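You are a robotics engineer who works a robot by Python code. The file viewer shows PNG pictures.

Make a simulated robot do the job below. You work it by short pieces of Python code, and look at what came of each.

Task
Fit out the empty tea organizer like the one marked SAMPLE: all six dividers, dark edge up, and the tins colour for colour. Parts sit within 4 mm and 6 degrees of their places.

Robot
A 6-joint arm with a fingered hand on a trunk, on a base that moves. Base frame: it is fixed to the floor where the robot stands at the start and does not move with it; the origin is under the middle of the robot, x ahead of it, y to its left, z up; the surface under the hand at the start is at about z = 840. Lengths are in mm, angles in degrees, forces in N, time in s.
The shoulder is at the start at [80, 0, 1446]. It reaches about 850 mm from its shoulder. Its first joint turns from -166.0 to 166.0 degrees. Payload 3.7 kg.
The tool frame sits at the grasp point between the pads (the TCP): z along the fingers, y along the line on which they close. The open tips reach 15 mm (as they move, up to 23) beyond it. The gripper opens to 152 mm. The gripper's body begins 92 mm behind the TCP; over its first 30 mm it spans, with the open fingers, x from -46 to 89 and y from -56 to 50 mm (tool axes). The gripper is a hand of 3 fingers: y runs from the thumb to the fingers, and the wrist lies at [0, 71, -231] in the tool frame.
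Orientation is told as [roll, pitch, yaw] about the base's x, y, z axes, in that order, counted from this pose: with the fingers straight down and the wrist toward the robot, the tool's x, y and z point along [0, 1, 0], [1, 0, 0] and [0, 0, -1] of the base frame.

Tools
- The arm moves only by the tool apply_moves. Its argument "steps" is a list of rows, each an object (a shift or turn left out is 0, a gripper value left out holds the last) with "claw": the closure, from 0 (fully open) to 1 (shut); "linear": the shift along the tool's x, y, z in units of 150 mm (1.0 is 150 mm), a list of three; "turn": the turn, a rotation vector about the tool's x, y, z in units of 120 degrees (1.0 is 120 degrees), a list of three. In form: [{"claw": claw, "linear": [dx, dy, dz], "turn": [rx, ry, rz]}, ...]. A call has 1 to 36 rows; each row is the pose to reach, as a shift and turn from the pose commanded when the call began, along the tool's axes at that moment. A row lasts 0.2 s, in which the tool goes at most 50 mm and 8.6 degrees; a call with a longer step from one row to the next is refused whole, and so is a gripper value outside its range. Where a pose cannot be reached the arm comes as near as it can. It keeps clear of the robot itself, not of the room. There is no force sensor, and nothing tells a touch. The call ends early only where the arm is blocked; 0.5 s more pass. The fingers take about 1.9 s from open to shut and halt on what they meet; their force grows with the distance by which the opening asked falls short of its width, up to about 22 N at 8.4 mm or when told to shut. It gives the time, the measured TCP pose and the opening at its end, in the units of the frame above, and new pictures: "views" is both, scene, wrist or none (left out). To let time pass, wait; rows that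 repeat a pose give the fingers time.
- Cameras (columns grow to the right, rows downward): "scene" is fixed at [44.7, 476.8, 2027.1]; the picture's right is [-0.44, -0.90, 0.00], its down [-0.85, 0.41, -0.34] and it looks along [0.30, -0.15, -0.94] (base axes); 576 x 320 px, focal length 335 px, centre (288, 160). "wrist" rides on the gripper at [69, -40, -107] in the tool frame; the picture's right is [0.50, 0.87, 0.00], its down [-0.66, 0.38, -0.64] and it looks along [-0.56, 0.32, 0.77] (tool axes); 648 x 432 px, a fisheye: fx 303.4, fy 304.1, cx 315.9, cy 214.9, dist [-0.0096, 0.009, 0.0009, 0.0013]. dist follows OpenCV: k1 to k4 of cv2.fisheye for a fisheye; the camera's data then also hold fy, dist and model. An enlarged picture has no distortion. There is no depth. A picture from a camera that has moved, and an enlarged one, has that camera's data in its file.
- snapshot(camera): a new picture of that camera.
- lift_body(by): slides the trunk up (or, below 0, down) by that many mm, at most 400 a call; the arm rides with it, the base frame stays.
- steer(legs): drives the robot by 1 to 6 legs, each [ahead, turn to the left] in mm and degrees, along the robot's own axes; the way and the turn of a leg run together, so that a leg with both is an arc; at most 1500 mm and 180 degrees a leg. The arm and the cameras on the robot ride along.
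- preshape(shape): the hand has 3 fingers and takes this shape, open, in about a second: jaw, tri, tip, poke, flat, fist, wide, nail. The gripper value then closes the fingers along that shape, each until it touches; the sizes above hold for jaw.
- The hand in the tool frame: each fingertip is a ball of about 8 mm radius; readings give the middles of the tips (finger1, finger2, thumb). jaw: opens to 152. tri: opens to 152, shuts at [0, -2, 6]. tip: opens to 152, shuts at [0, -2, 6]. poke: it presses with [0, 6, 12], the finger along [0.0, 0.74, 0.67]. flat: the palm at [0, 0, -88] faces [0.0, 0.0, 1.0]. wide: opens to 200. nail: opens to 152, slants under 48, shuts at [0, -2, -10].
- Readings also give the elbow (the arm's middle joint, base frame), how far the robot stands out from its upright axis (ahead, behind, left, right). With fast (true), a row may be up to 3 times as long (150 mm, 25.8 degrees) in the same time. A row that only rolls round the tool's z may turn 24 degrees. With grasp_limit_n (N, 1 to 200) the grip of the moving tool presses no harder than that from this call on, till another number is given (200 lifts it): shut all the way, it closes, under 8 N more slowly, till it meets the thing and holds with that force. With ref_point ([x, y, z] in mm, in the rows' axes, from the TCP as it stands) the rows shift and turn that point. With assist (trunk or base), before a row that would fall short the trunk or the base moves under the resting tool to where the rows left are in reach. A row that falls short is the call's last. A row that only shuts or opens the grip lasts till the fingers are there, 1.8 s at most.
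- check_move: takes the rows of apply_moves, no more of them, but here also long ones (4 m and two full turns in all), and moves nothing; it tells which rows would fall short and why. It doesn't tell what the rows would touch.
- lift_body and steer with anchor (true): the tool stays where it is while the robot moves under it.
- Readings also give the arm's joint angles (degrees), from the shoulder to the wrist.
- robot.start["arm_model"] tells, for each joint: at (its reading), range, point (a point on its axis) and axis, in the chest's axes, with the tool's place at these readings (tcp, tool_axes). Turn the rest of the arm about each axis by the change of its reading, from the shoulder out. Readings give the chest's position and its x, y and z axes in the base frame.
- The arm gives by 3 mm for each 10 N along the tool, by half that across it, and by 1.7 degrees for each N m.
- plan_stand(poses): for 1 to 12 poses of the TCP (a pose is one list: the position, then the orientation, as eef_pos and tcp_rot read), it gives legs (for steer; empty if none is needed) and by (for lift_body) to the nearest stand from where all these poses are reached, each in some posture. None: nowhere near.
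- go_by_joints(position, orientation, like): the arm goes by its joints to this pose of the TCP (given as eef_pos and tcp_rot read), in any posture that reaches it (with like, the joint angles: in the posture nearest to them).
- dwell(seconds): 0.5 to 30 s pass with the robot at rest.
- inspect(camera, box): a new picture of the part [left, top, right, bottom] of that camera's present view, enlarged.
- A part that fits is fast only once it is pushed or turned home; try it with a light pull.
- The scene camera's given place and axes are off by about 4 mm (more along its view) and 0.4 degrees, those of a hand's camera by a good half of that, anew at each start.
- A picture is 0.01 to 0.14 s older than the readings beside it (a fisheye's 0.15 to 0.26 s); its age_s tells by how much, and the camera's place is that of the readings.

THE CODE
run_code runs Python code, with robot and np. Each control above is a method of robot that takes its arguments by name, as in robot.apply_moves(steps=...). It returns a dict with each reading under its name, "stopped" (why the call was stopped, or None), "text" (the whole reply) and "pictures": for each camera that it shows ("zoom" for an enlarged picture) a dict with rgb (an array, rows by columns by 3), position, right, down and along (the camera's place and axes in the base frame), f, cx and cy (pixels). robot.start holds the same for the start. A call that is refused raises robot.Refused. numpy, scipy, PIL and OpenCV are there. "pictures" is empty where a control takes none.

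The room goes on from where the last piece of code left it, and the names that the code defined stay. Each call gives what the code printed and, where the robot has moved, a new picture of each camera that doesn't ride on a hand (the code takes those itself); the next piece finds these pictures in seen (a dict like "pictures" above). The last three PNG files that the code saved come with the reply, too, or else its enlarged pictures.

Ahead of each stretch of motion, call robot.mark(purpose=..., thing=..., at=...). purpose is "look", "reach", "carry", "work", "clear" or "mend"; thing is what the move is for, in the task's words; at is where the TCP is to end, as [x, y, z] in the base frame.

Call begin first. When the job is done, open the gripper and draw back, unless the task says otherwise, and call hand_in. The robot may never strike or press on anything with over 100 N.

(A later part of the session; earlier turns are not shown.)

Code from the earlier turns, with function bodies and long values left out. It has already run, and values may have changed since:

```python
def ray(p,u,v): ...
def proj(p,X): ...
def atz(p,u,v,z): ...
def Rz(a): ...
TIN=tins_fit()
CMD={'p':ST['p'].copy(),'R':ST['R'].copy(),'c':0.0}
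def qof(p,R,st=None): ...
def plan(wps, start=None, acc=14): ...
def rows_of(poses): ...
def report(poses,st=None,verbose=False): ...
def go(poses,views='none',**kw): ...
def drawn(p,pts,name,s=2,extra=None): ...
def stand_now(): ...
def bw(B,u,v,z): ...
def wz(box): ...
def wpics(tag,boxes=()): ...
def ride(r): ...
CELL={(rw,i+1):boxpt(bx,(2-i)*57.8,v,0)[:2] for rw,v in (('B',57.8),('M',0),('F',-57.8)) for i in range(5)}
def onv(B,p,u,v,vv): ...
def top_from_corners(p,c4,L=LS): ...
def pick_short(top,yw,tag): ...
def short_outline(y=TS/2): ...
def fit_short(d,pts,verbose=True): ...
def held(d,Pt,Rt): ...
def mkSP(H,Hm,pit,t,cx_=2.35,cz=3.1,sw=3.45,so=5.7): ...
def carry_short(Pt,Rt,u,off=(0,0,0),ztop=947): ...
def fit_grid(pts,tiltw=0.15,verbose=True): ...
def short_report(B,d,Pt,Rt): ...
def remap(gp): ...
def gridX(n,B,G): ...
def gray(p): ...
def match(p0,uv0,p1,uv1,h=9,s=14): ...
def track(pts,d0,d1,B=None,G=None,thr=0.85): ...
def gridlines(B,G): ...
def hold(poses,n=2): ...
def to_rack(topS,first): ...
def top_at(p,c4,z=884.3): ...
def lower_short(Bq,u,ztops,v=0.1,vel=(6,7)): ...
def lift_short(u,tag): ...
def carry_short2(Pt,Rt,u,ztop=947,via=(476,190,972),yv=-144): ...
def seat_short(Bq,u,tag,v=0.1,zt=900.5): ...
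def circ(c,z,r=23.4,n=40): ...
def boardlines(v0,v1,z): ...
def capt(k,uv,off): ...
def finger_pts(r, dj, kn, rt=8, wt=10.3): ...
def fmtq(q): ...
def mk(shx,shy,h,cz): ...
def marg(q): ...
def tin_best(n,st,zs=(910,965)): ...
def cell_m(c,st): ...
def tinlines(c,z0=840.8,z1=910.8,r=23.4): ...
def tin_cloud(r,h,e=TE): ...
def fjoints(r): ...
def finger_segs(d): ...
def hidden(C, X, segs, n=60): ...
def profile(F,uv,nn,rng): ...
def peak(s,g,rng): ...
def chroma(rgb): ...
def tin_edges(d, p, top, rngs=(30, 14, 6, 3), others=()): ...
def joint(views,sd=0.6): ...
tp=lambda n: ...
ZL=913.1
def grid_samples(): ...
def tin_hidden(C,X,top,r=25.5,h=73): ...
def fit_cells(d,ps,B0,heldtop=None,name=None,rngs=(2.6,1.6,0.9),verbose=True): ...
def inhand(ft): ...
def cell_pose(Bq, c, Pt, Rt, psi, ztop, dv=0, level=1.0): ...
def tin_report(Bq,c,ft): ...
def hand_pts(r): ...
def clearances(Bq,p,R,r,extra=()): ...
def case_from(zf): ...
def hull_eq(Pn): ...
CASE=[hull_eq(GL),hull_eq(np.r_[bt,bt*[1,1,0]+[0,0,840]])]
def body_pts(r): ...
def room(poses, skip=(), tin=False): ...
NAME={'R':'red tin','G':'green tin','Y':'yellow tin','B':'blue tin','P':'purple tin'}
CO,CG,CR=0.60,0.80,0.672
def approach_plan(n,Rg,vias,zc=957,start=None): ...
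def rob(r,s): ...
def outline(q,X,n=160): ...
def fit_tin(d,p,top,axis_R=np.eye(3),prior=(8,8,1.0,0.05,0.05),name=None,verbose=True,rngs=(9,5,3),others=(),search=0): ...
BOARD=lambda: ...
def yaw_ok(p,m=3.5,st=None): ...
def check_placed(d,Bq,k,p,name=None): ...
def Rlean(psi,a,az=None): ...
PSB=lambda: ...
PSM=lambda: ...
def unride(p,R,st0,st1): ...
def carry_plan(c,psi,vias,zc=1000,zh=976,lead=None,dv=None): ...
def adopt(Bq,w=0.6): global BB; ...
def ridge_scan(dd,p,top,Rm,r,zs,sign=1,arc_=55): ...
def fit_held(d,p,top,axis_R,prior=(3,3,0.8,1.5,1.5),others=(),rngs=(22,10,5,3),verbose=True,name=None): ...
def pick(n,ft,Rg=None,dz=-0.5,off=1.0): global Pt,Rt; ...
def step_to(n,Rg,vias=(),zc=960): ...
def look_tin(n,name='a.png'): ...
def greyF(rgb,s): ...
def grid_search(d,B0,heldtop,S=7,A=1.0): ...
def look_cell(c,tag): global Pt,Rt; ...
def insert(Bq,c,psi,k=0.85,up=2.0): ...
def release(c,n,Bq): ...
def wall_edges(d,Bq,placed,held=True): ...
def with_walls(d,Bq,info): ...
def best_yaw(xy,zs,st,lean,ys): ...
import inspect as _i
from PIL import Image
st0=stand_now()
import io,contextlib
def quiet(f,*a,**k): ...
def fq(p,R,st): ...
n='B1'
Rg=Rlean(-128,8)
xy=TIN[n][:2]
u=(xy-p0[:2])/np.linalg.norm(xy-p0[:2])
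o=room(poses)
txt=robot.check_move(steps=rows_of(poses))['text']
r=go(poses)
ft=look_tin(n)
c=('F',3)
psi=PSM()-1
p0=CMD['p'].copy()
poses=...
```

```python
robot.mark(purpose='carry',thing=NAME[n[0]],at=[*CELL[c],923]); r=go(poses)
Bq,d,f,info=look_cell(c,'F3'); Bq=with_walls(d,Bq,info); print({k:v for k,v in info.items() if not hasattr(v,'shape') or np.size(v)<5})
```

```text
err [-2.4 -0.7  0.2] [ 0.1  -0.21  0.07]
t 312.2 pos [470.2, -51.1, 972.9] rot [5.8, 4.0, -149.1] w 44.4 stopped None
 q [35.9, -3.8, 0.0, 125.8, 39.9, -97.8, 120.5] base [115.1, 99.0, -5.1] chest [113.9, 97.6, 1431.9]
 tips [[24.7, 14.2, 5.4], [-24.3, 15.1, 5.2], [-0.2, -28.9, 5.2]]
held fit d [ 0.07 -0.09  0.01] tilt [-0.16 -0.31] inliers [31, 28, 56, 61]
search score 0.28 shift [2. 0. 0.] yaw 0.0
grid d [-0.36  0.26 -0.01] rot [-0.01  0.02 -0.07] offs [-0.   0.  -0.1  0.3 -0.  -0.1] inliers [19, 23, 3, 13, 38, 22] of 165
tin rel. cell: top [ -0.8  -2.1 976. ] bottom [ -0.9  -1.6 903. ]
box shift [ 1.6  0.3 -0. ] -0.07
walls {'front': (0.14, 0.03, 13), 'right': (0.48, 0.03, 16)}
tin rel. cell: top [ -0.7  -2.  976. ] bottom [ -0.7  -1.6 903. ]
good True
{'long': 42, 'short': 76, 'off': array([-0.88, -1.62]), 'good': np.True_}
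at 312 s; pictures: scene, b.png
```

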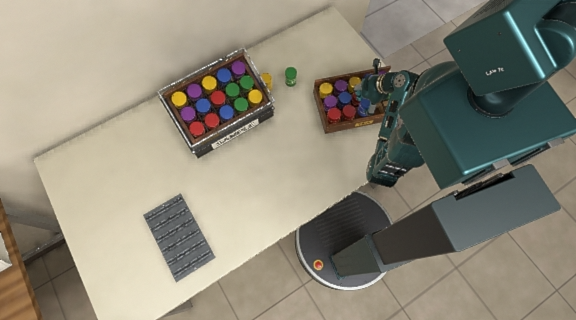

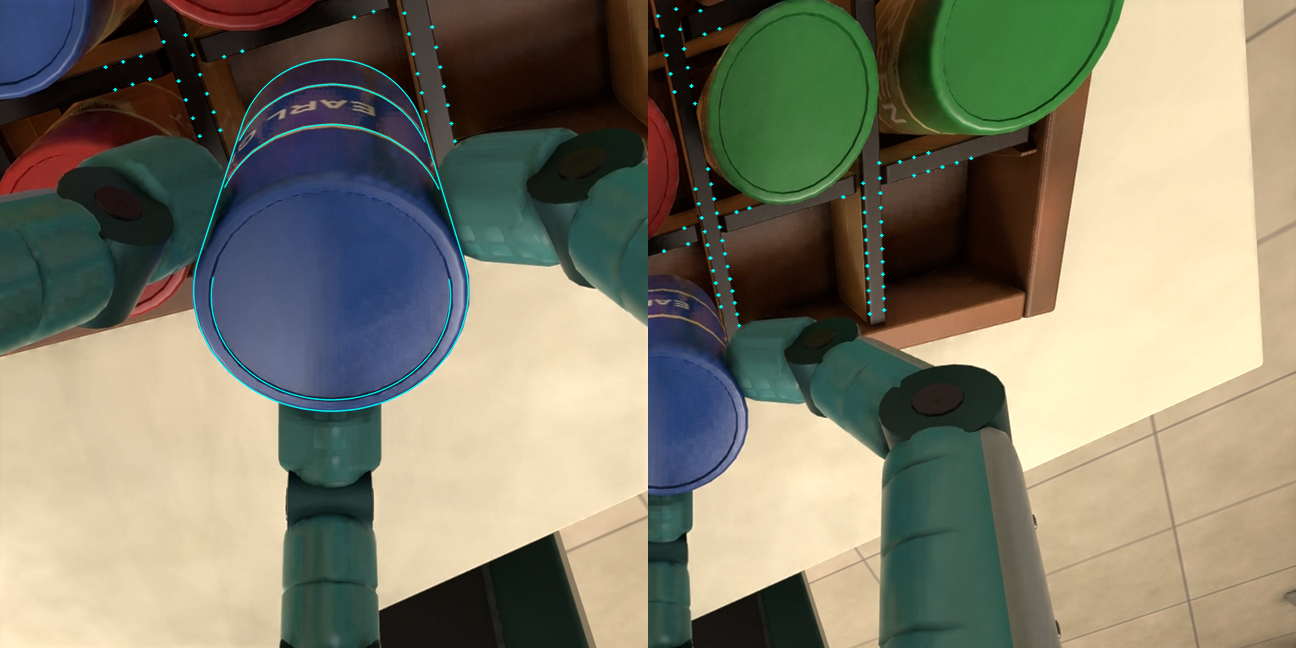

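```python
ok=insert(Bq,c,psi) and release(c,n,Bq); adopt(Bq,0.4); print(ok)
```

```text
fingers {'board': 101.6, 'M2': 6.4, 'M3': 10.1, 'F2': 6.1, 'rim': 9.8}
err [-0.3  0.3 -0.8] [0.25 0.13 0.11]
t 313.8 pos [474.1, -50.0, 921.2] rot [5.2, 3.6, -149.1] w 44.4 stopped None
 q [35.1, -6.0, 0.0, 116.4, 39.1, -88.8, 113.8] base [115.1, 99.0, -5.1] chest [113.8, 97.9, 1431.9]
 tips [[24.7, 14.2, 5.4], [-24.3, 15.1, 5.2], [-0.2, -28.9, 5.2]]
held fit d [-0.01 -0.   -0.01] tilt [0.   0.01] inliers [0, 26, 56, 29]
in place
err [-0.1  0.6 -1. ] [ 0.18 -0.14  0.1 ]
t 315.5 pos [474.3, -49.7, 923.0] rot [5.4, 3.8, -149.1] w 55.2 stopped None
 q [35.1, -6.1, 0.0, 116.6, 39.1, -89.0, 113.9] base [115.1, 99.0, -5.1] chest [113.8, 97.9, 1431.9]
 tips [[31.4, 18.0, 5.7], [-31.7, 18.2, 6.4], [0.9, -35.5, 6.0]]
('F', 3) top rel. cell [ -0.7   2.4 924.7] inliers 63 of 74
settled
True
at 316 s; pictures: scene, c.png
```

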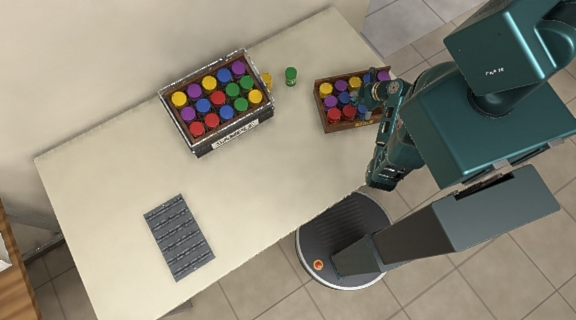

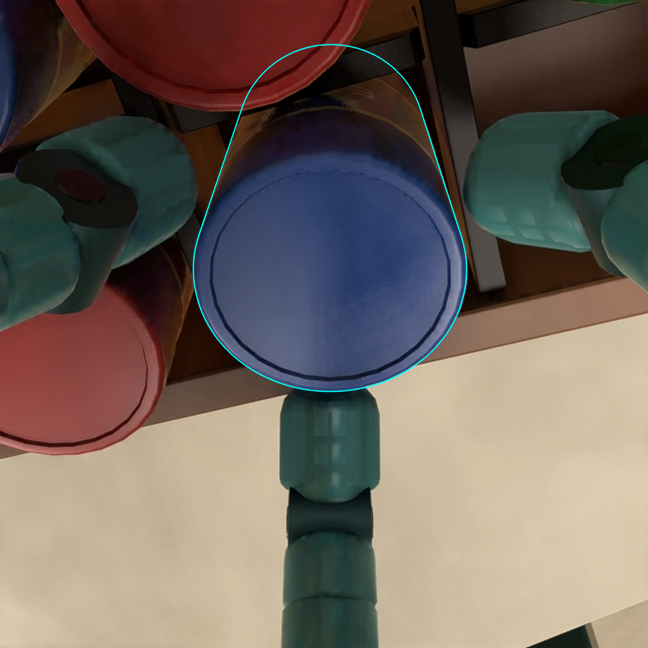

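```python
n='G1'; TIN[n][:2]+=[2,-2]
ft=step_to(n,Rlean(-146,8),zc=963)
```

```text
rows 14 joint margins [129.  61.  25. 125.  21.  30.] max step 8.7
clear {'G1': 15.2, 'B1cell': 24.2, 'M1cell': 22.4, 'M2cell': 23.1, 'M3cell': 21.6, 'F2cell': 20.1, 'F3cell': 13.4, 'board': 24.7}
err [ 1.5  2.2 -1. ] [ 0.06  0.15 -0.13]
t 318.5 pos [746.6, 123.0, 942.1] rot [6.8, 3.9, -145.9] w 61.0 stopped None
 q [-6.1, 30.1, 0.0, 70.3, 20.3, -60.7, 141.0] base [115.1, 99.0, -5.1] chest [113.8, 97.9, 1431.9]
 tips [[32.9, 19.1, 6.0], [-33.0, 20.0, 5.4], [0.1, -39.0, 5.6]]
held fit d [0.   0.   0.12] tilt [ 0. -0.] inliers [32, 29, 60, 85]
offset from estimate [ 0.7 -0.9]
[745.88 119.94 913.16]
at 319 s; pictures: scene, a.png
```

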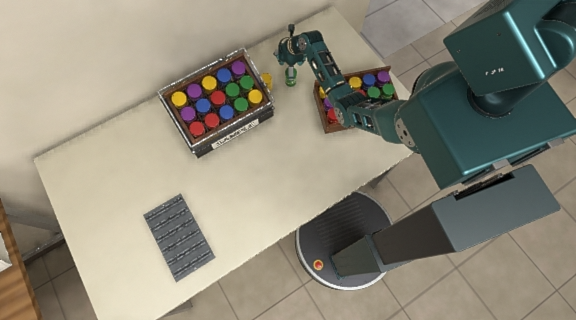

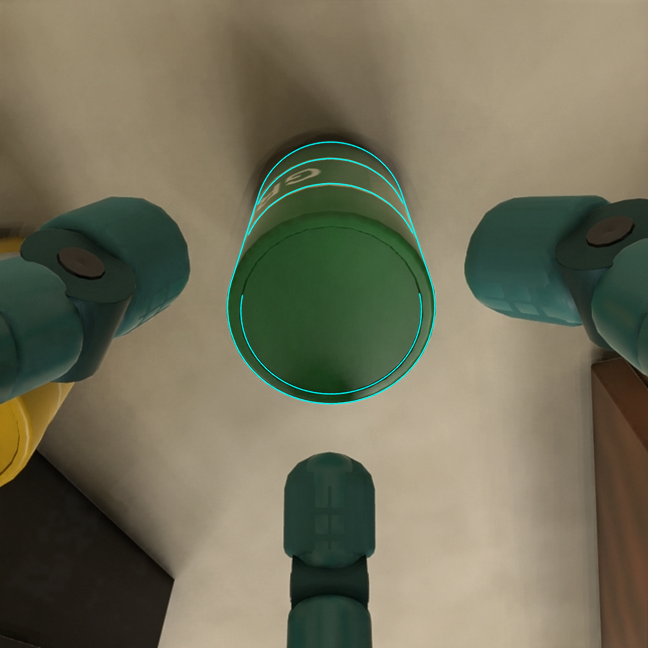

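```python
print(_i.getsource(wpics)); 
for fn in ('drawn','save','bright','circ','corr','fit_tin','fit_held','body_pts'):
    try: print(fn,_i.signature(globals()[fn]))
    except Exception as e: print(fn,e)
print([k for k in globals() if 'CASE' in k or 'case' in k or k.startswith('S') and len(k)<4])
dG=wpics('G1look',([0,100,300,400],))
Image.fromarray(dG['z'][0]['rgb']).save('z1.png')
print(dG.keys())
```

```text
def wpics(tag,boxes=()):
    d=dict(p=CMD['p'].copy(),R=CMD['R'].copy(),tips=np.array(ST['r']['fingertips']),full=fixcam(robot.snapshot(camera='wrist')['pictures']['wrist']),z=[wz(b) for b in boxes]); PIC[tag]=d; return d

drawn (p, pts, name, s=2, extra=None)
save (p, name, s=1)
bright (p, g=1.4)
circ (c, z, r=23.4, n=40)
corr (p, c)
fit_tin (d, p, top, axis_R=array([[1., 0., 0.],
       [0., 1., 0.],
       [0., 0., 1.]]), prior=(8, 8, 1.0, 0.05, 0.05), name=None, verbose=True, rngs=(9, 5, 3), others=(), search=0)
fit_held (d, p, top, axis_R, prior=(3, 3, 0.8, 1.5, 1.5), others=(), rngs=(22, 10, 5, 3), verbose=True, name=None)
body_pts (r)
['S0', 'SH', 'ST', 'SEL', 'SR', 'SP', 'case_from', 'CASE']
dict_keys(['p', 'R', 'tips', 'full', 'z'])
at 319 s; pictures: z1.png
```

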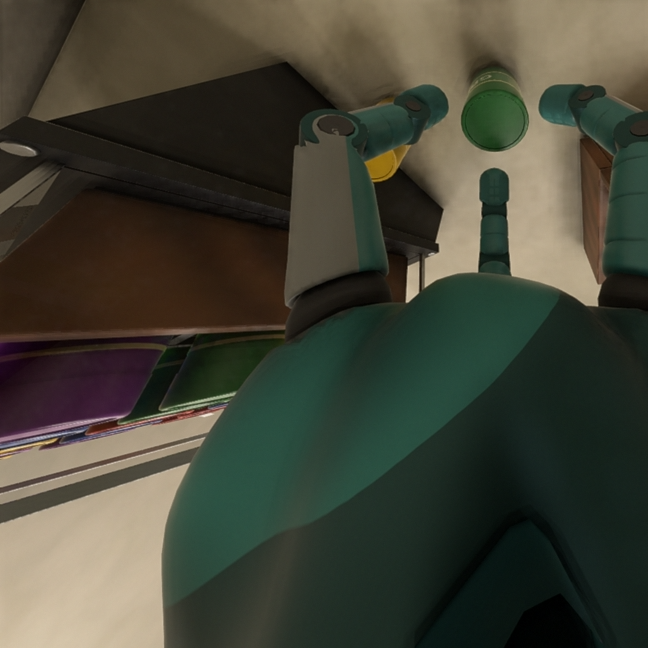

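```python
from scipy.spatial import HalfspaceIntersection, ConvexHull
from scipy.optimize import linprog
def verts(H):
    r=linprog([0,0,0,-1],A_ub=np.c_[H[:,:3],np.ones(len(H))],b_ub=-H[:,3],bounds=[(None,None)]*4)
    v=HalfspaceIntersection(np.unique(H.round(6),axis=0),r.x[:3]).intersections
    out=[]
    for a in v:
        if not any(np.linalg.norm(a-b)<3 for b in out): out.append(a)
    return np.array(out)
VV=[verts(H) for H in CASE]
for v in VV: print(v.round(0))
```

```text
[[ 600.  582.  911.]
 [ 800.  608.  987.]
 [ 564.  578. 1006.]
 [ 637.  260.  911.]
 [ 601.  255. 1006.]
 [ 800.  281. 1082.]
 [ 764.  604. 1082.]
 [ 835.  285.  987.]]
[[593. 588. 840.]
 [804. 615. 840.]
 [593. 588. 909.]
 [804. 615. 989.]
 [632. 253. 840.]
 [842. 280. 840.]
 [842. 280. 989.]
 [632. 253. 909.]]
at 319 s; pictures: none, as the robot has not moved
```

```python
def edges_of(v,H):
    E=[]
    Hs=[]
    for h in H:
        if not any(np.linalg.norm(h[:3]-g[:3])<0.05 for g in Hs): Hs.append(h)
    Hs=np.array(Hs); on=np.abs(v@Hs[:,:3].T+Hs[:,3])<3
    for i in range(len(v)):
        for j in range(i):
            if (on[i]&on[j]).sum()>=2: E.append(np.linspace(v[i],v[j],30))
    return E
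EE=edges_of(VV[0],CASE[0])+edges_of(VV[1],CASE[1])
def front(p,E): return [e[(e-p['position'])@p['along']>15] for e in E if ((e-p['position'])@p['along']>15).sum()>1]
pz=dict(dG['z'][0]); pz['rgb']=np.clip(pz['rgb'].astype(float)*2.0,0,255).astype(np.uint8)
drawn(pz,front(pz,EE)+[circ(TIN['Y1'][:2]+[2,-2],913),circ(TIN['Y1'][:2]+[2,-2],840)],'z1.png',s=2)
```

```text
at 319 s; pictures: z1.png
```

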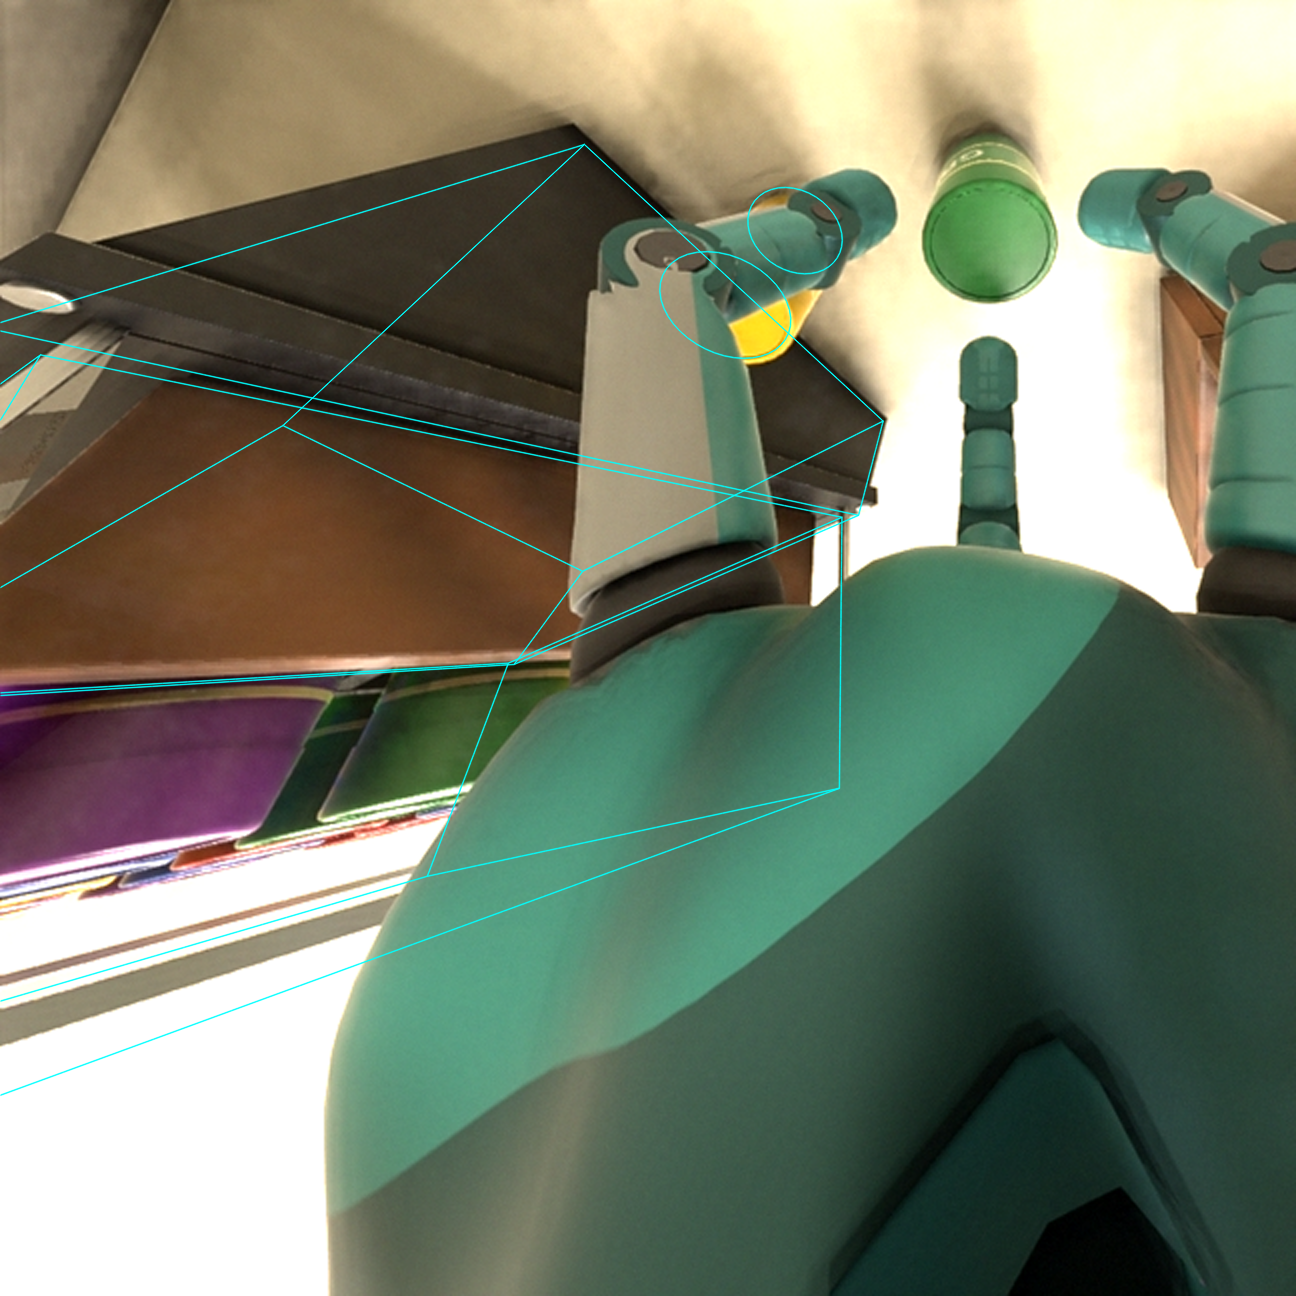

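```python
dG2=wpics('G1look2',([0,60,160,220],[130,150,270,290],[20,80,260,320]))
f=pick(n,ft,dz=-2,off=2)
dH=wpics('G1look3',([0,100,300,400],[0,60,160,220],[130,150,270,290]))
b2=lambda p: np.clip(p['rgb'].astype(float)*2.0,0,255).astype(np.uint8)
Image.fromarray(np.hstack([b2(dG2['full']),b2(dH['full'])])).save('z1.png')
Image.fromarray(np.vstack([np.hstack([b2(dG2['z'][0]),b2(dG2['z'][1])]),np.hstack([b2(dH['z'][1]),b2(dH['z'][2])])])).save('z2.png')
```

```text
err [ 0.2 -1.4  0.1] [ 0.06  0.15 -0.13]
t 320.8 pos [743.5, 119.8, 910.9] rot [6.8, 3.9, -145.9] w 46.3 stopped None
 q [-5.8, 29.6, 0.0, 64.4, 21.9, -54.8, 138.0] base [115.1, 99.0, -5.1] chest [114.1, 97.9, 1431.9]
 tips [[24.0, 14.4, 5.2], [-24.8, 15.0, 4.9], [-0.6, -30.2, 4.8]]
held fit d [-0.33  1.78 -0.14] tilt [-1.3  -1.09] inliers [32, 27, 57, 64]
in hand [ 1.  -2.3 -1.9]
at 321 s; pictures: scene, a.png, z1.png, z2.png
```

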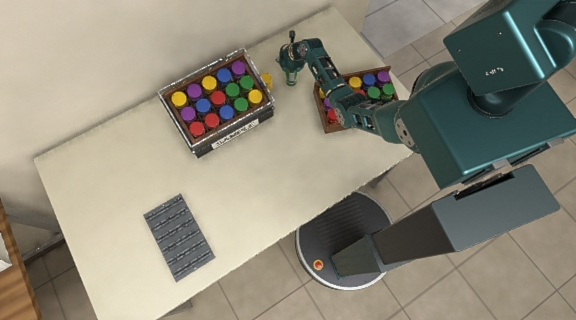

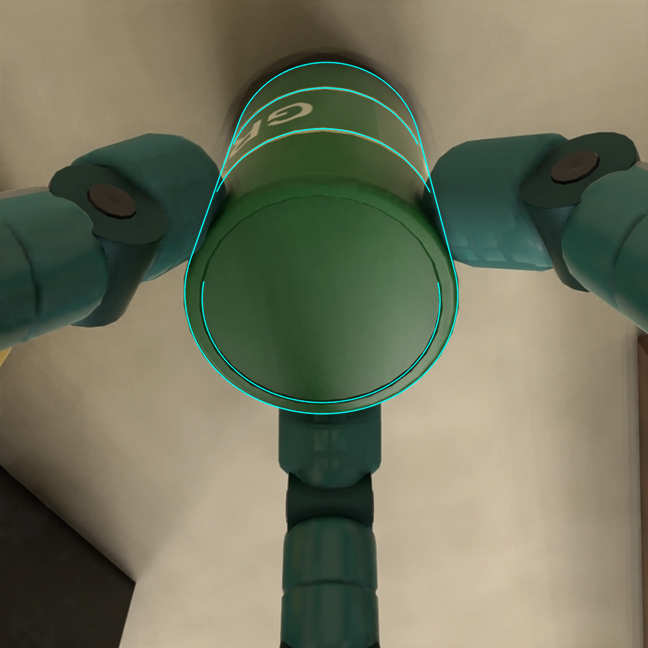

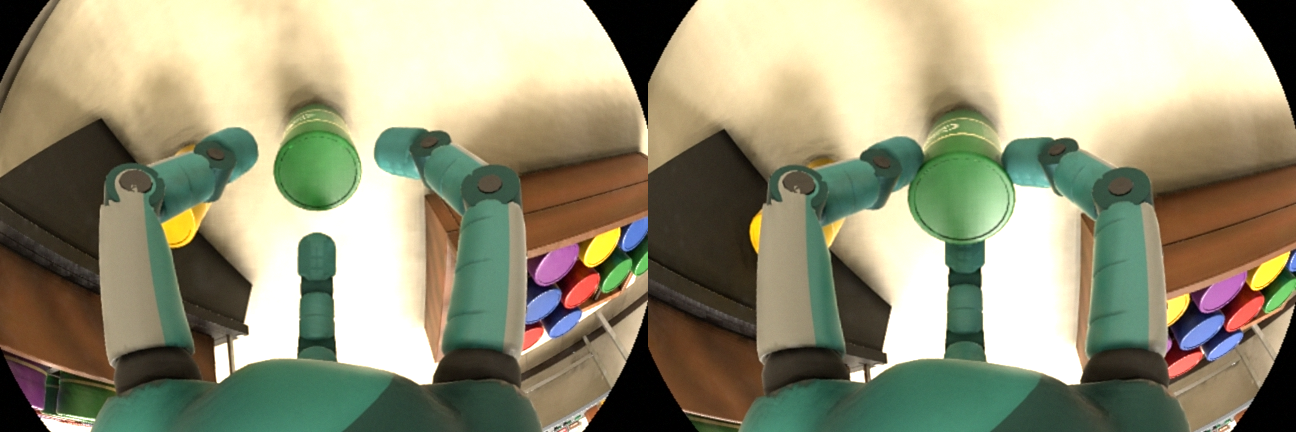

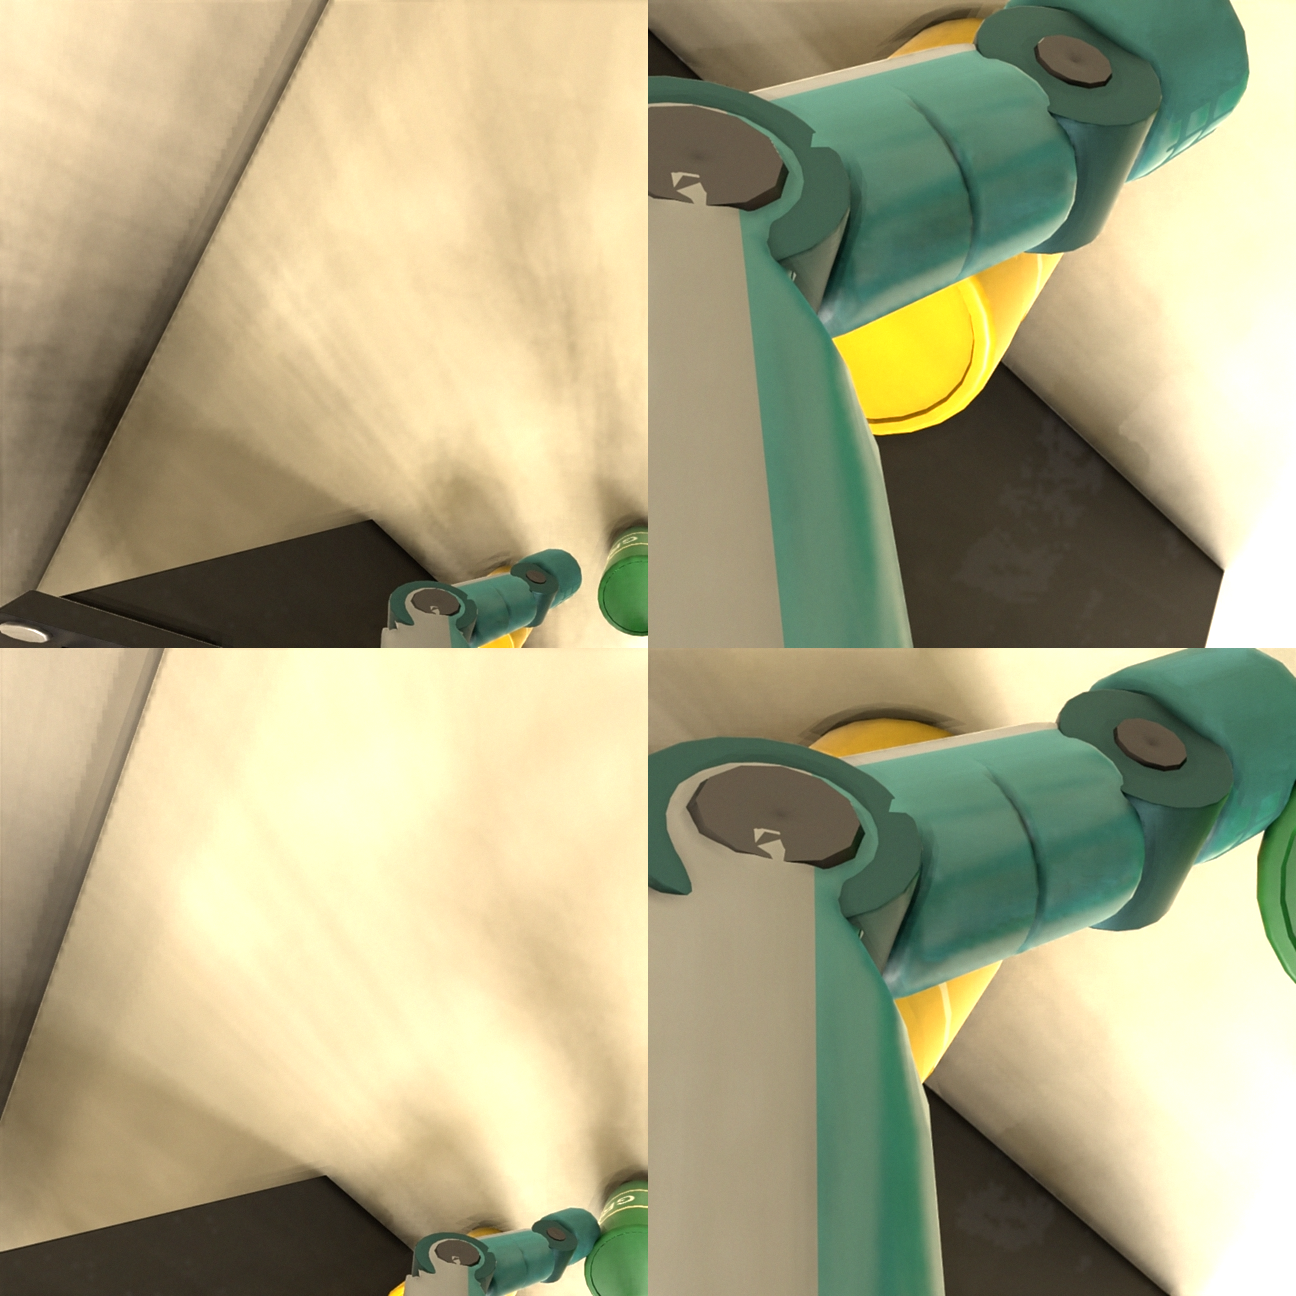

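```python
dH2=wpics('G1look4',([170,280,270,380],[0,200,130,330]))
pz=dict(dH['z'][0]); pz['rgb']=b2(pz)
drawn(pz,front(pz,EE)+[circ(TIN['Y1'][:2]+[2,-2],913),circ(TIN['Y1'][:2]+[2,-2],840)],'z1.png',s=2)
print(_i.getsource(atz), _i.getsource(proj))
```

```text
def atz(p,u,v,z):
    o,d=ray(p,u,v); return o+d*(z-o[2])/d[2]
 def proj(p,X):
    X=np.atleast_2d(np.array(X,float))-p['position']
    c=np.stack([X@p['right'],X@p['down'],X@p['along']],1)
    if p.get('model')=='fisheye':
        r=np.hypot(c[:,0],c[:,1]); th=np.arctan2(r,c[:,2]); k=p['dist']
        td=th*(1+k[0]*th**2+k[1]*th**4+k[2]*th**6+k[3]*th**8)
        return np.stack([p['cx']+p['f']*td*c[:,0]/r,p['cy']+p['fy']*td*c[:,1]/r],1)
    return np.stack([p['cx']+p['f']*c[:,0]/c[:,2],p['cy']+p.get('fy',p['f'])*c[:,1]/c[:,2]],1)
at 321 s; pictures: z1.png
```

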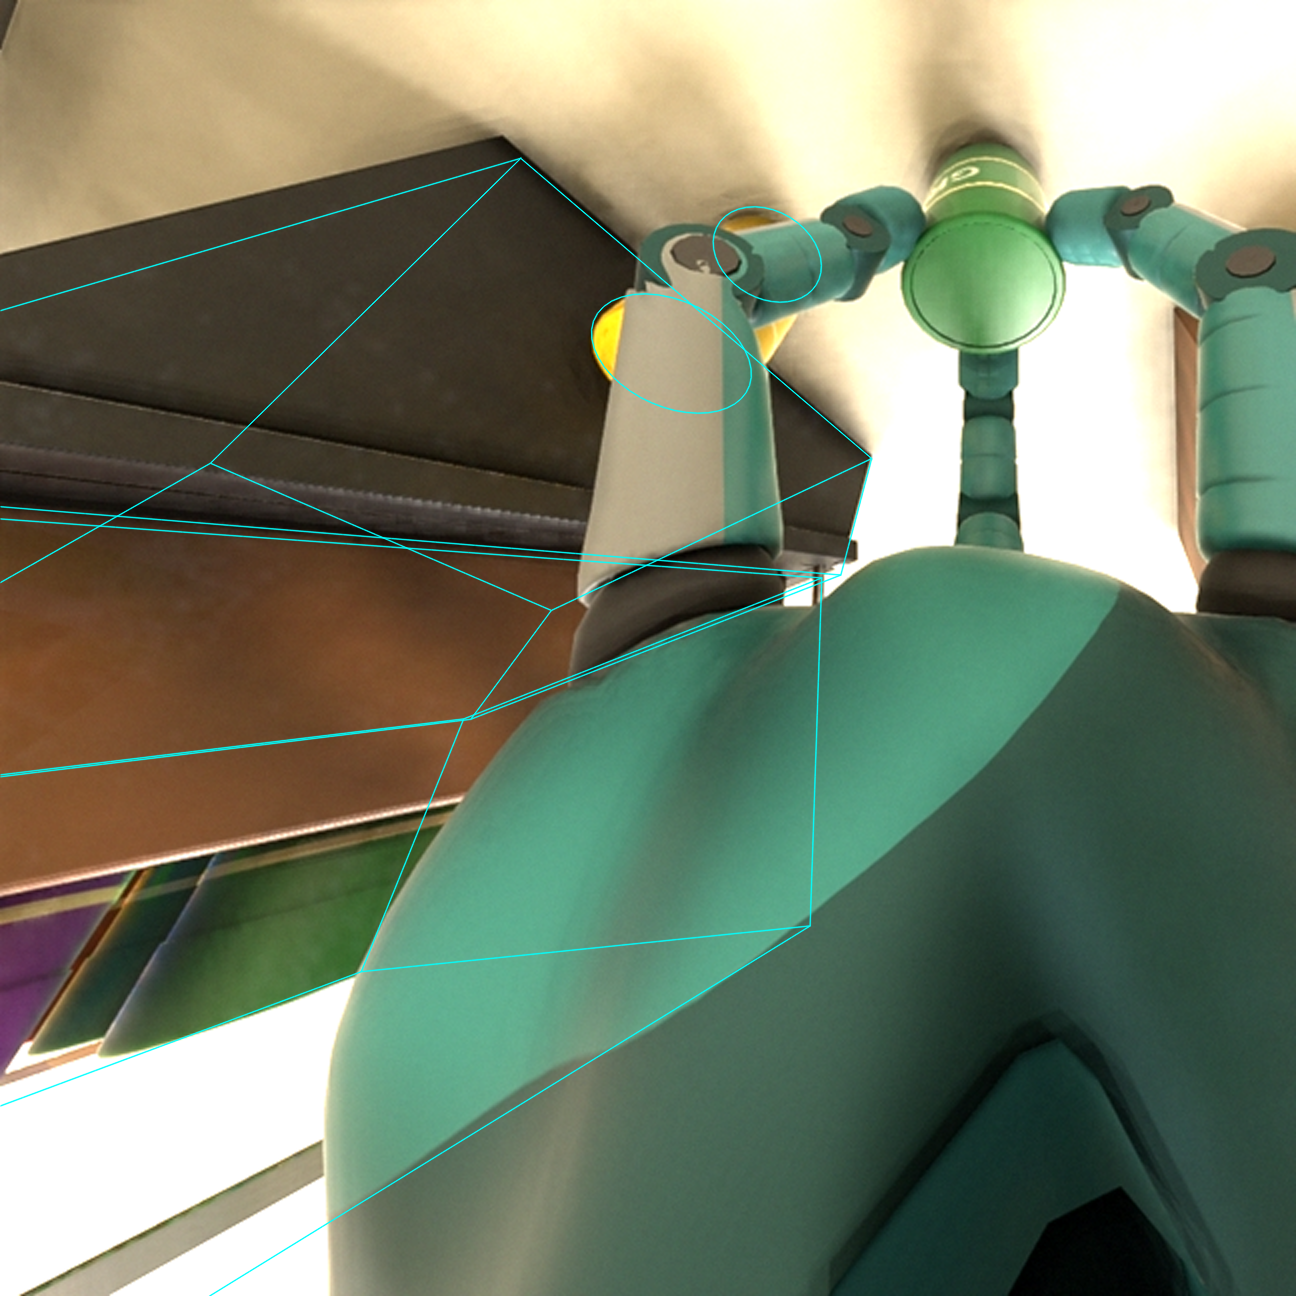

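```python
pG,pH=dG['z'][0],dH['z'][0]
h=lambda u,v:((u+.5)/2-.5,(v+.5)/2-.5)
for nm,a,b in (('far',(573,124),(502,135)),('near',(885,420),(872,458))):
    print(nm,atz(pG,*h(*a),840).round(1),atz(pH,*h(*b),840).round(1))
def plane(p,a,b):
    o,d1=ray(p,*h(*a)); o,d2=ray(p,*h(*b)); n_=np.cross(d1,d2); n_/=np.linalg.norm(n_); return n_,n_@o
def line(Pa,Pb,xs=(640,760,840)):
    return np.array([np.linalg.solve(np.array([Pa[0],Pb[0],[1,0,0]]),[Pa[1],Pb[1],x]) for x in xs])
lo=line(plane(pG,(52,233),(877,489)),plane(pH,(0,381),(857,542))); print('plate lower edge\n',lo.round(1))
hi=line(plane(pG,(0,268),(877,504)),plane(pH,(0,444),(857,559))); print('plate upper edge\n',hi.round(1))
fa,ne=atz(pG,*h(573,124),840),atz(pG,*h(885,420),840); t_=(fa-ne)/np.linalg.norm(fa-ne); nrm=np.array([t_[1],-t_[0],0])
print('dir',np.degrees(np.arctan2(t_[1],t_[0])),'overhang',((lo-ne)@nrm).round(1),((hi-ne)@nrm).round(1))
print('model glass side',((VV[0][[3,4,5,7]]-ne)@nrm).round(1),'model stand',((VV[1][[4,5,6,7]]-ne)@nrm).round(1),'Y1',((np.r_[TIN['Y1'][:2]+[2,-2],840]-ne)@nrm).round(1))
print(pG['position'],pH['position'])
```

```text
far [849.9 276.6 840. ] [850.5 278.  840. ]
near [632.2 251.3 840. ] [632.2 252.5 840. ]
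plate lower edge
 [[640.  245.5 898. ]
 [760.  262.9 940.1]
 [840.  274.6 968.2]]
plate upper edge
 [[640.  249.4 904.8]
 [760.  262.1 950.3]
 [840.  270.6 980.7]]
dir 6.643500724416441 overhang [6.6 3.2 0.9] [2.8 4.  4.8]
model glass side [-7.7 -7.7 -9.9 -9.9] model stand [-1.7 -3.9 -3.9 -1.7] Y1 46.2
[ 803.58   92.55 1059.2 ] [ 801.78   92.91 1026.86]
at 321 s; pictures: none, as the robot has not moved
```

```python
def hull(P): return ConvexHull(np.array(P)).equations
ne=np.array([632.2,251.8,840.])
def sp(s,o,z): q=ne+t_*s+nrm*o; return [q[0],q[1],z]
zlo=lambda s: 895.5+0.36*s
plate=[sp(s,o,zlo(s)+dz_) for s in (-8,232) for o in (5,-340) for dz_ in (-1,13)]
stand=[sp(s,o,z) for s in (0,220) for o in (0,-335) for z in (840,zlo(s))]
CASE_OLD=CASE
CASE=[hull(VV[0]+nrm*4),hull(stand),hull(plate)]
c=('F',4); psi=PSM()-1; p0=CMD['p'].copy()
u=(CELL[c]-p0[:2])/np.linalg.norm(CELL[c]-p0[:2])
poses=carry_plan(c,psi,[dict(p=[*(p0[:2]+150*u),1015],R=Rlean(-147,8),r=30)],zc=1009,lead=[dict(p=[*(p0[:2]+40*u),1014],v=40,r=40)],dv=-0.6)
report(poses,verbose=True)
```

```text
rows 16 joint margins [118.  68.  23. 119.   8.  29.] max step 10.4
clear {'B1cell': 19.8, 'B2cell': 19.2, 'B3cell': 21.3, 'M2cell': 17.5, 'M3cell': 16.4, 'M4cell': 10.6, 'F3cell': 9.5, 'box': 8.0, 'board': 15.1}
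[743. 121. 920.] [   7.    4. -146.] 0.8 [ -6.  29.  66.  22. -56. 138.]
[738. 117. 940.] [   7.    4. -146.] 0.8 [ -5.  28.  72.  21. -61. 140.]
[727. 108. 971.] [   7.    4. -146.] 0.8 [ -4.  27.  81.  20. -69. 142.]
[ 708.   92. 1005.] [   7.    4. -146.] 0.8 [ -2.  26.  92.  21. -78. 143.]
[ 674.   65. 1014.] [   7.    4. -146.] 0.8 [  2.  21. 101.  23. -84. 142.]
[ 641.   38. 1015.] [   7.    4. -147.] 0.8 [  7.  17. 108.  26. -88. 140.]
[ 610.   13. 1014.] [   7.    4. -147.] 0.8 [ 12.  14. 113.  28. -91. 137.]
[ 576.  -15. 1013.] [   6.    4. -148.] 0.8 [ 18.  10. 118.  32. -95. 134.]
[ 541.  -43. 1012.] [   6.    4. -148.] 0.8 [ 26.   8. 121.  36. -99. 130.]
[ 505.  -72. 1011.] [   6.    4. -149.] 0.8 [  34.    6.  124.   40. -103.  126.]
[ 476.  -95. 1009.] [   5.    4. -149.] 0.8 [  42.    5.  124.   44. -107.  122.]
[ 462. -106.  997.] [   5.    4. -149.] 0.8 [  45.    4.  123.   45. -107.  118.]
[ 461. -108.  982.] [   5.    4. -149.] 0.8 [  46.    3.  121.   44. -105.  116.]
[ 460. -108.  973.] [   5.    4. -149.] 0.8 [  46.    2.  119.   44. -103.  114.]
[ 460. -108.  973.] [   5.    4. -149.] 0.8 [  46.    2.  119.   44. -103.  114.]
[ 460. -108.  973.] [   5.    4. -149.] 0.8 [  46.    2.  119.   44. -103.  114.]
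rows 16 joint margins [118.  68.  23. 119.   8.  29.] max step 10.4
at 321 s; pictures: scene
```

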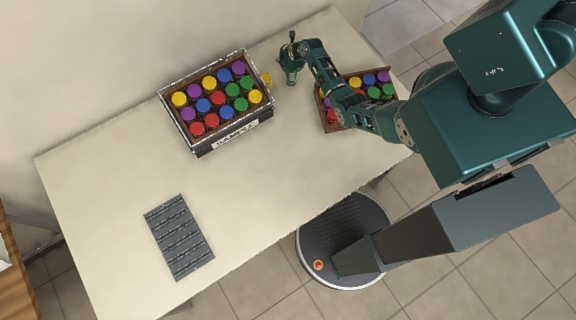

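```python
robot.mark(purpose='carry',thing=NAME[n[0]],at=[*CELL[c],923]); r=go(poses)
Bq,d,f,info=look_cell(c,'F4'); Bq=with_walls(d,Bq,info); print({k:v for k,v in info.items() if not hasattr(v,'shape') or np.size(v)<5})
```

```text
err [-1.   0.7 -0.3] [-0.01 -0.11  0.11]
t 324.5 pos [458.7, -107.6, 972.7] rot [5.3, 3.9, -149.1] w 46.3 stopped None
 q [45.7, 1.8, 0.0, 119.6, 43.8, -103.4, 114.0] base [115.1, 99.0, -5.1] chest [113.8, 97.8, 1431.9]
 tips [[24.0, 14.4, 5.2], [-24.8, 15.0, 4.9], [-0.6, -30.2, 4.8]]
held fit d [-0.03 -0.2  -0.05] tilt [-0.03 -0.26] inliers [29, 27, 57, 65]
search score 0.28 shift [ 0. -2.  0.] yaw 0.0
grid d [-0.18  0.39 -0.1 ] rot [ 0.01 -0.    0.05] offs [-0.1  0.1  0.   0.  -0.  -0. ] inliers [28, 21, 0, 1, 20, 42] of 147
tin rel. cell: top [  1.5  -0.8 976.1] bottom [  1.5  -0.5 903.1]
box shift [-0.2 -1.6 -0.1] 0.05
walls {'right': (0.01, 0.05, 20)}
tin rel. cell: top [  1.5  -0.8 976.1] bottom [  1.5  -0.5 903.1]
good False
{'long': 49, 'short': 63, 'off': array([ 1.5 , -0.51]), 'good': False}
at 324 s; pictures: scene, b.png
```

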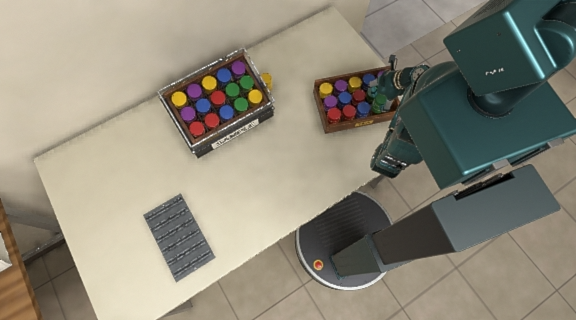

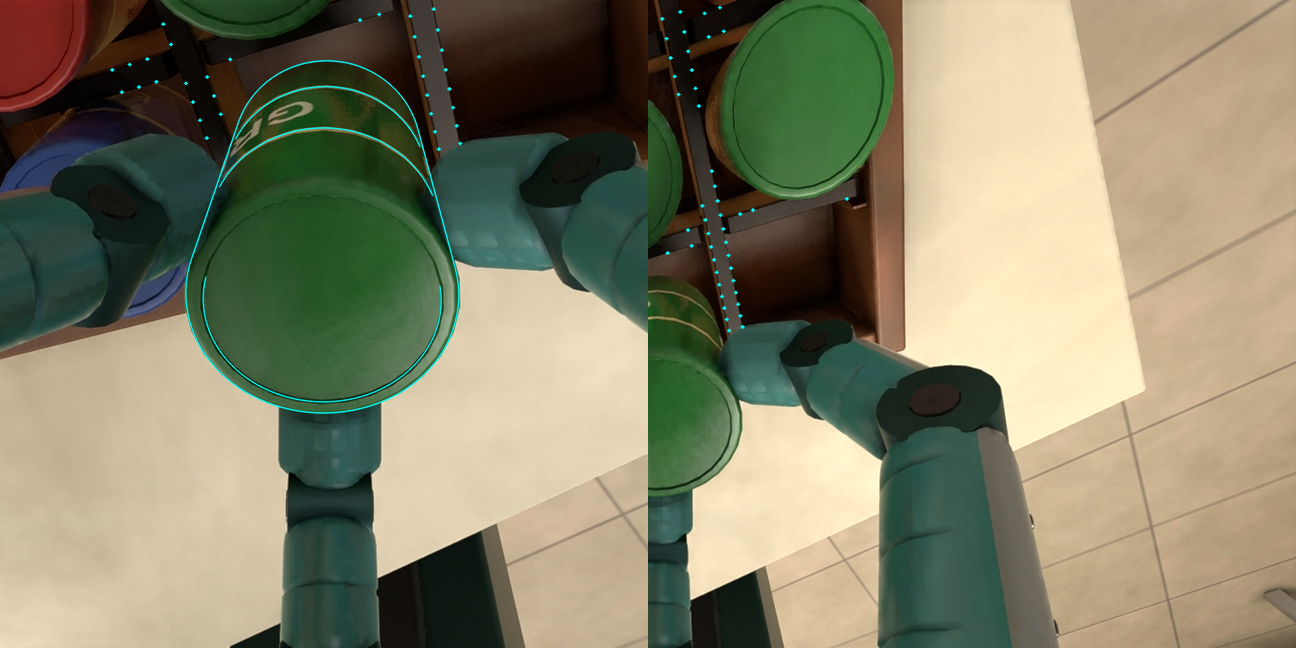

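```python
def rimlines(Bq):
    L=[]
    for (a,b) in ((153,95.3),(143,85.3)):
        cs_=[(-a,-b),(a,-b),(a,b),(-a,b),(-a,-b)]
        for i in range(4): L.append(np.linspace(bw(Bq,*cs_[i],895),bw(Bq,*cs_[i+1],895),30))
    return L
drawn(d['z'][2],front(d['z'][2],rimlines(Bq)),'z1.png',s=1); drawn(d['z'][1],front(d['z'][1],rimlines(Bq)),'z2.png',s=1)
Image.fromarray(np.hstack([np.array(Image.open('z1.png')),np.array(Image.open('z2.png'))])).save('z3.png')
import os; os.remove('z1.png'); os.remove('z2.png')
```

```text
at 324 s; pictures: z3.png
```

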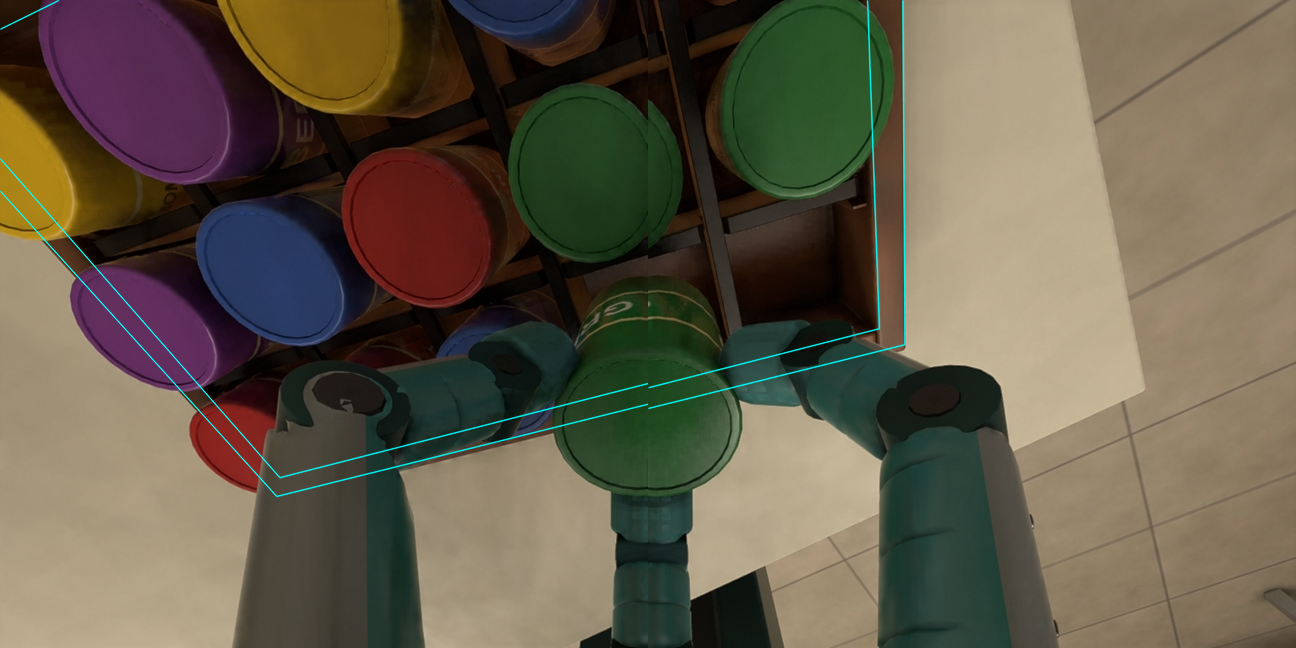

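```python
ok=insert(Bq,c,psi) and release(c,n,Bq); adopt(Bq,0.4); print(ok)
```

```text
fingers {'board': 100.9, 'M3': 7.0, 'M4': 8.8, 'F3': 7.5, 'rim': 10.3}
err [-1.8 -0.1 -1. ] [-0.04 -0.37  0.12]
t 326.2 pos [458.4, -109.8, 921.2] rot [5.3, 3.9, -149.1] w 45.9 stopped None
 q [45.9, -0.7, 0.0, 110.8, 42.6, -95.2, 106.0] base [115.1, 99.0, -5.1] chest [113.9, 97.8, 1431.9]
 tips [[24.0, 14.4, 5.2], [-24.8, 15.0, 4.9], [-0.6, -30.2, 4.8]]
held fit d [-0.04 -0.03 -0.1 ] tilt [0.06 0.02] inliers [0, 24, 56, 33]
in place
err [-1.   0.7  0.5] [-0.04 -0.37  0.12]
t 327.7 pos [459.2, -109.0, 924.7] rot [5.3, 3.9, -149.1] w 56.1 stopped None
 q [46.0, -0.6, 0.0, 111.2, 42.6, -95.6, 106.3] base [115.1, 99.0, -5.1] chest [113.8, 97.8, 1431.9]
 tips [[29.7, 18.1, 6.2], [-30.3, 17.2, 6.6], [-0.1, -34.2, 5.8]]
('F', 4) top rel. cell [  0.4   2.  925.3] inliers 70 of 77
settled
True
at 328 s; pictures: scene, c.png
```

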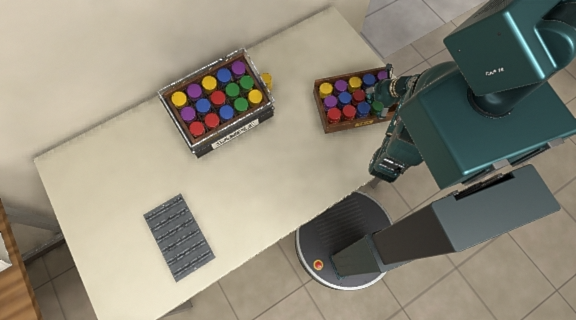

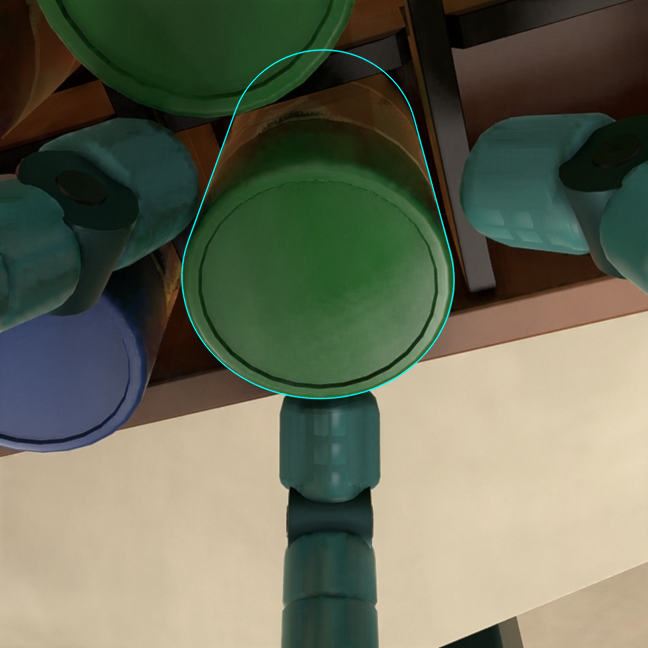

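```python
n='Y1'; TIN[n][:2]=np.array([762.5,222.2])+[1,-1.5]
xy=TIN[n][:2]; st=stand_now()
res=[]
for psi_ in (-152,-148,-144,-140,-136):
    for a,az in ((8,97),(10,97),(12,97),(14,97),(10,70),(12,70),(14,70),(10,45),(12,45),(14,45),(14,25)):
        R=Rlean(psi_,a,az); pg=np.r_[xy,ZL-3.5-6]-R@np.array([0,0,6])
        o=quiet(room,[(pg+[0,0,h_],R,CO) for h_ in (0,10,20,33)],skip=('Y1',))
        Rc=Rz(PSM()-2-psi_)@R
        res.append((round(o['case'],1),psi_,a,az,fq(pg,R,st),[fq([*CELL[('F',5)],z],Rc,st) for z in (975,1008)]))
for x in sorted(res,key=lambda x:-x[0])[:30]: print(x)
```

```text
(8.7, -144, 14, 97, (24, -45, 126), [(95, -114, 117), (99, -118, 123)])
(7.9, -144, 12, 97, (27, -46, 130), [(97, -114, 116), (101, -118, 122)])
(7.5, -144, 14, 70, (44, -46, 131), [(98, -112, 113), (103, -115, 120)])
(7.1, -144, 10, 97, (30, -46, 132), [(99, -113, 116), (103, -117, 122)])
(7.0, -144, 12, 70, (44, -47, 133), [(100, -111, 113), (104, -115, 119)])
(6.4, -144, 10, 70, (43, -47, 135), [(101, -111, 113), (106, -115, 119)])
(6.4, -140, 14, 97, None, [(95, -114, 116), (100, -117, 122)])
(6.4, -140, 14, 70, (42, -48, 125), [(99, -111, 113), (103, -115, 119)])
(6.1, -144, 8, 97, (32, -46, 135), [(101, -113, 115), (105, -117, 121)])
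(5.9, -144, 14, 45, (53, -44, 133), [(102, -109, 110), (107, -112, 116)])
(5.7, -148, 14, 97, (29, -45, 134), [(94, -114, 117), (99, -118, 123)])
(5.7, -144, 12, 45, (52, -45, 135), [(103, -109, 110), (108, -113, 116)])
(5.7, -140, 12, 97, (22, -46, 122), [(97, -113, 116), (102, -117, 122)])
(5.6, -140, 12, 70, (42, -48, 127), [(100, -111, 113), (105, -115, 119)])
(4.9, -148, 12, 97, (31, -45, 137), [(96, -114, 117), (101, -118, 123)])
(4.8, -144, 10, 45, (50, -45, 137), [(104, -109, 111), (109, -113, 117)])
(4.6, -148, 14, 70, (46, -45, 137), [(97, -112, 114), (102, -116, 120)])
(4.6, -140, 10, 97, (26, -47, 125), [(99, -113, 116), (104, -117, 121)])
(4.1, -148, 10, 97, (33, -45, 139), [(99, -113, 116), (103, -117, 122)])
(4.0, -148, 12, 70, (45, -45, 139), [(99, -112, 114), (104, -116, 120)])
(4.0, -140, 14, 45, (52, -46, 128), [(103, -108, 109), (108, -112, 115)])
(3.8, -140, 10, 70, (41, -48, 129), [(102, -111, 113), (106, -115, 119)])
(3.6, -136, 14, 97, None, [(95, -113, 116), (100, -117, 122)])
(3.5, -136, 14, 70, (40, -50, 119), [(99, -111, 112), (104, -114, 118)])
(3.4, -148, 10, 70, (45, -45, 141), [(101, -112, 114), (105, -115, 120)])
(3.3, -148, 8, 97, (34, -45, 141), [(101, -113, 116), (105, -117, 121)])
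(3.2, -144, 14, 25, (57, -42, 136), [(107, -107, 107), (111, -110, 113)])
(2.9, -152, 14, 97, (32, -44, 141), [(94, -115, 118), (99, -119, 123)])
(2.9, -148, 14, 45, (54, -42, 140), [(102, -109, 110), (107, -113, 116)])
(2.8, -136, 12, 97, None, [(97, -113, 116), (102, -117, 121)])
at 328 s; pictures: none, as the robot has not moved
```

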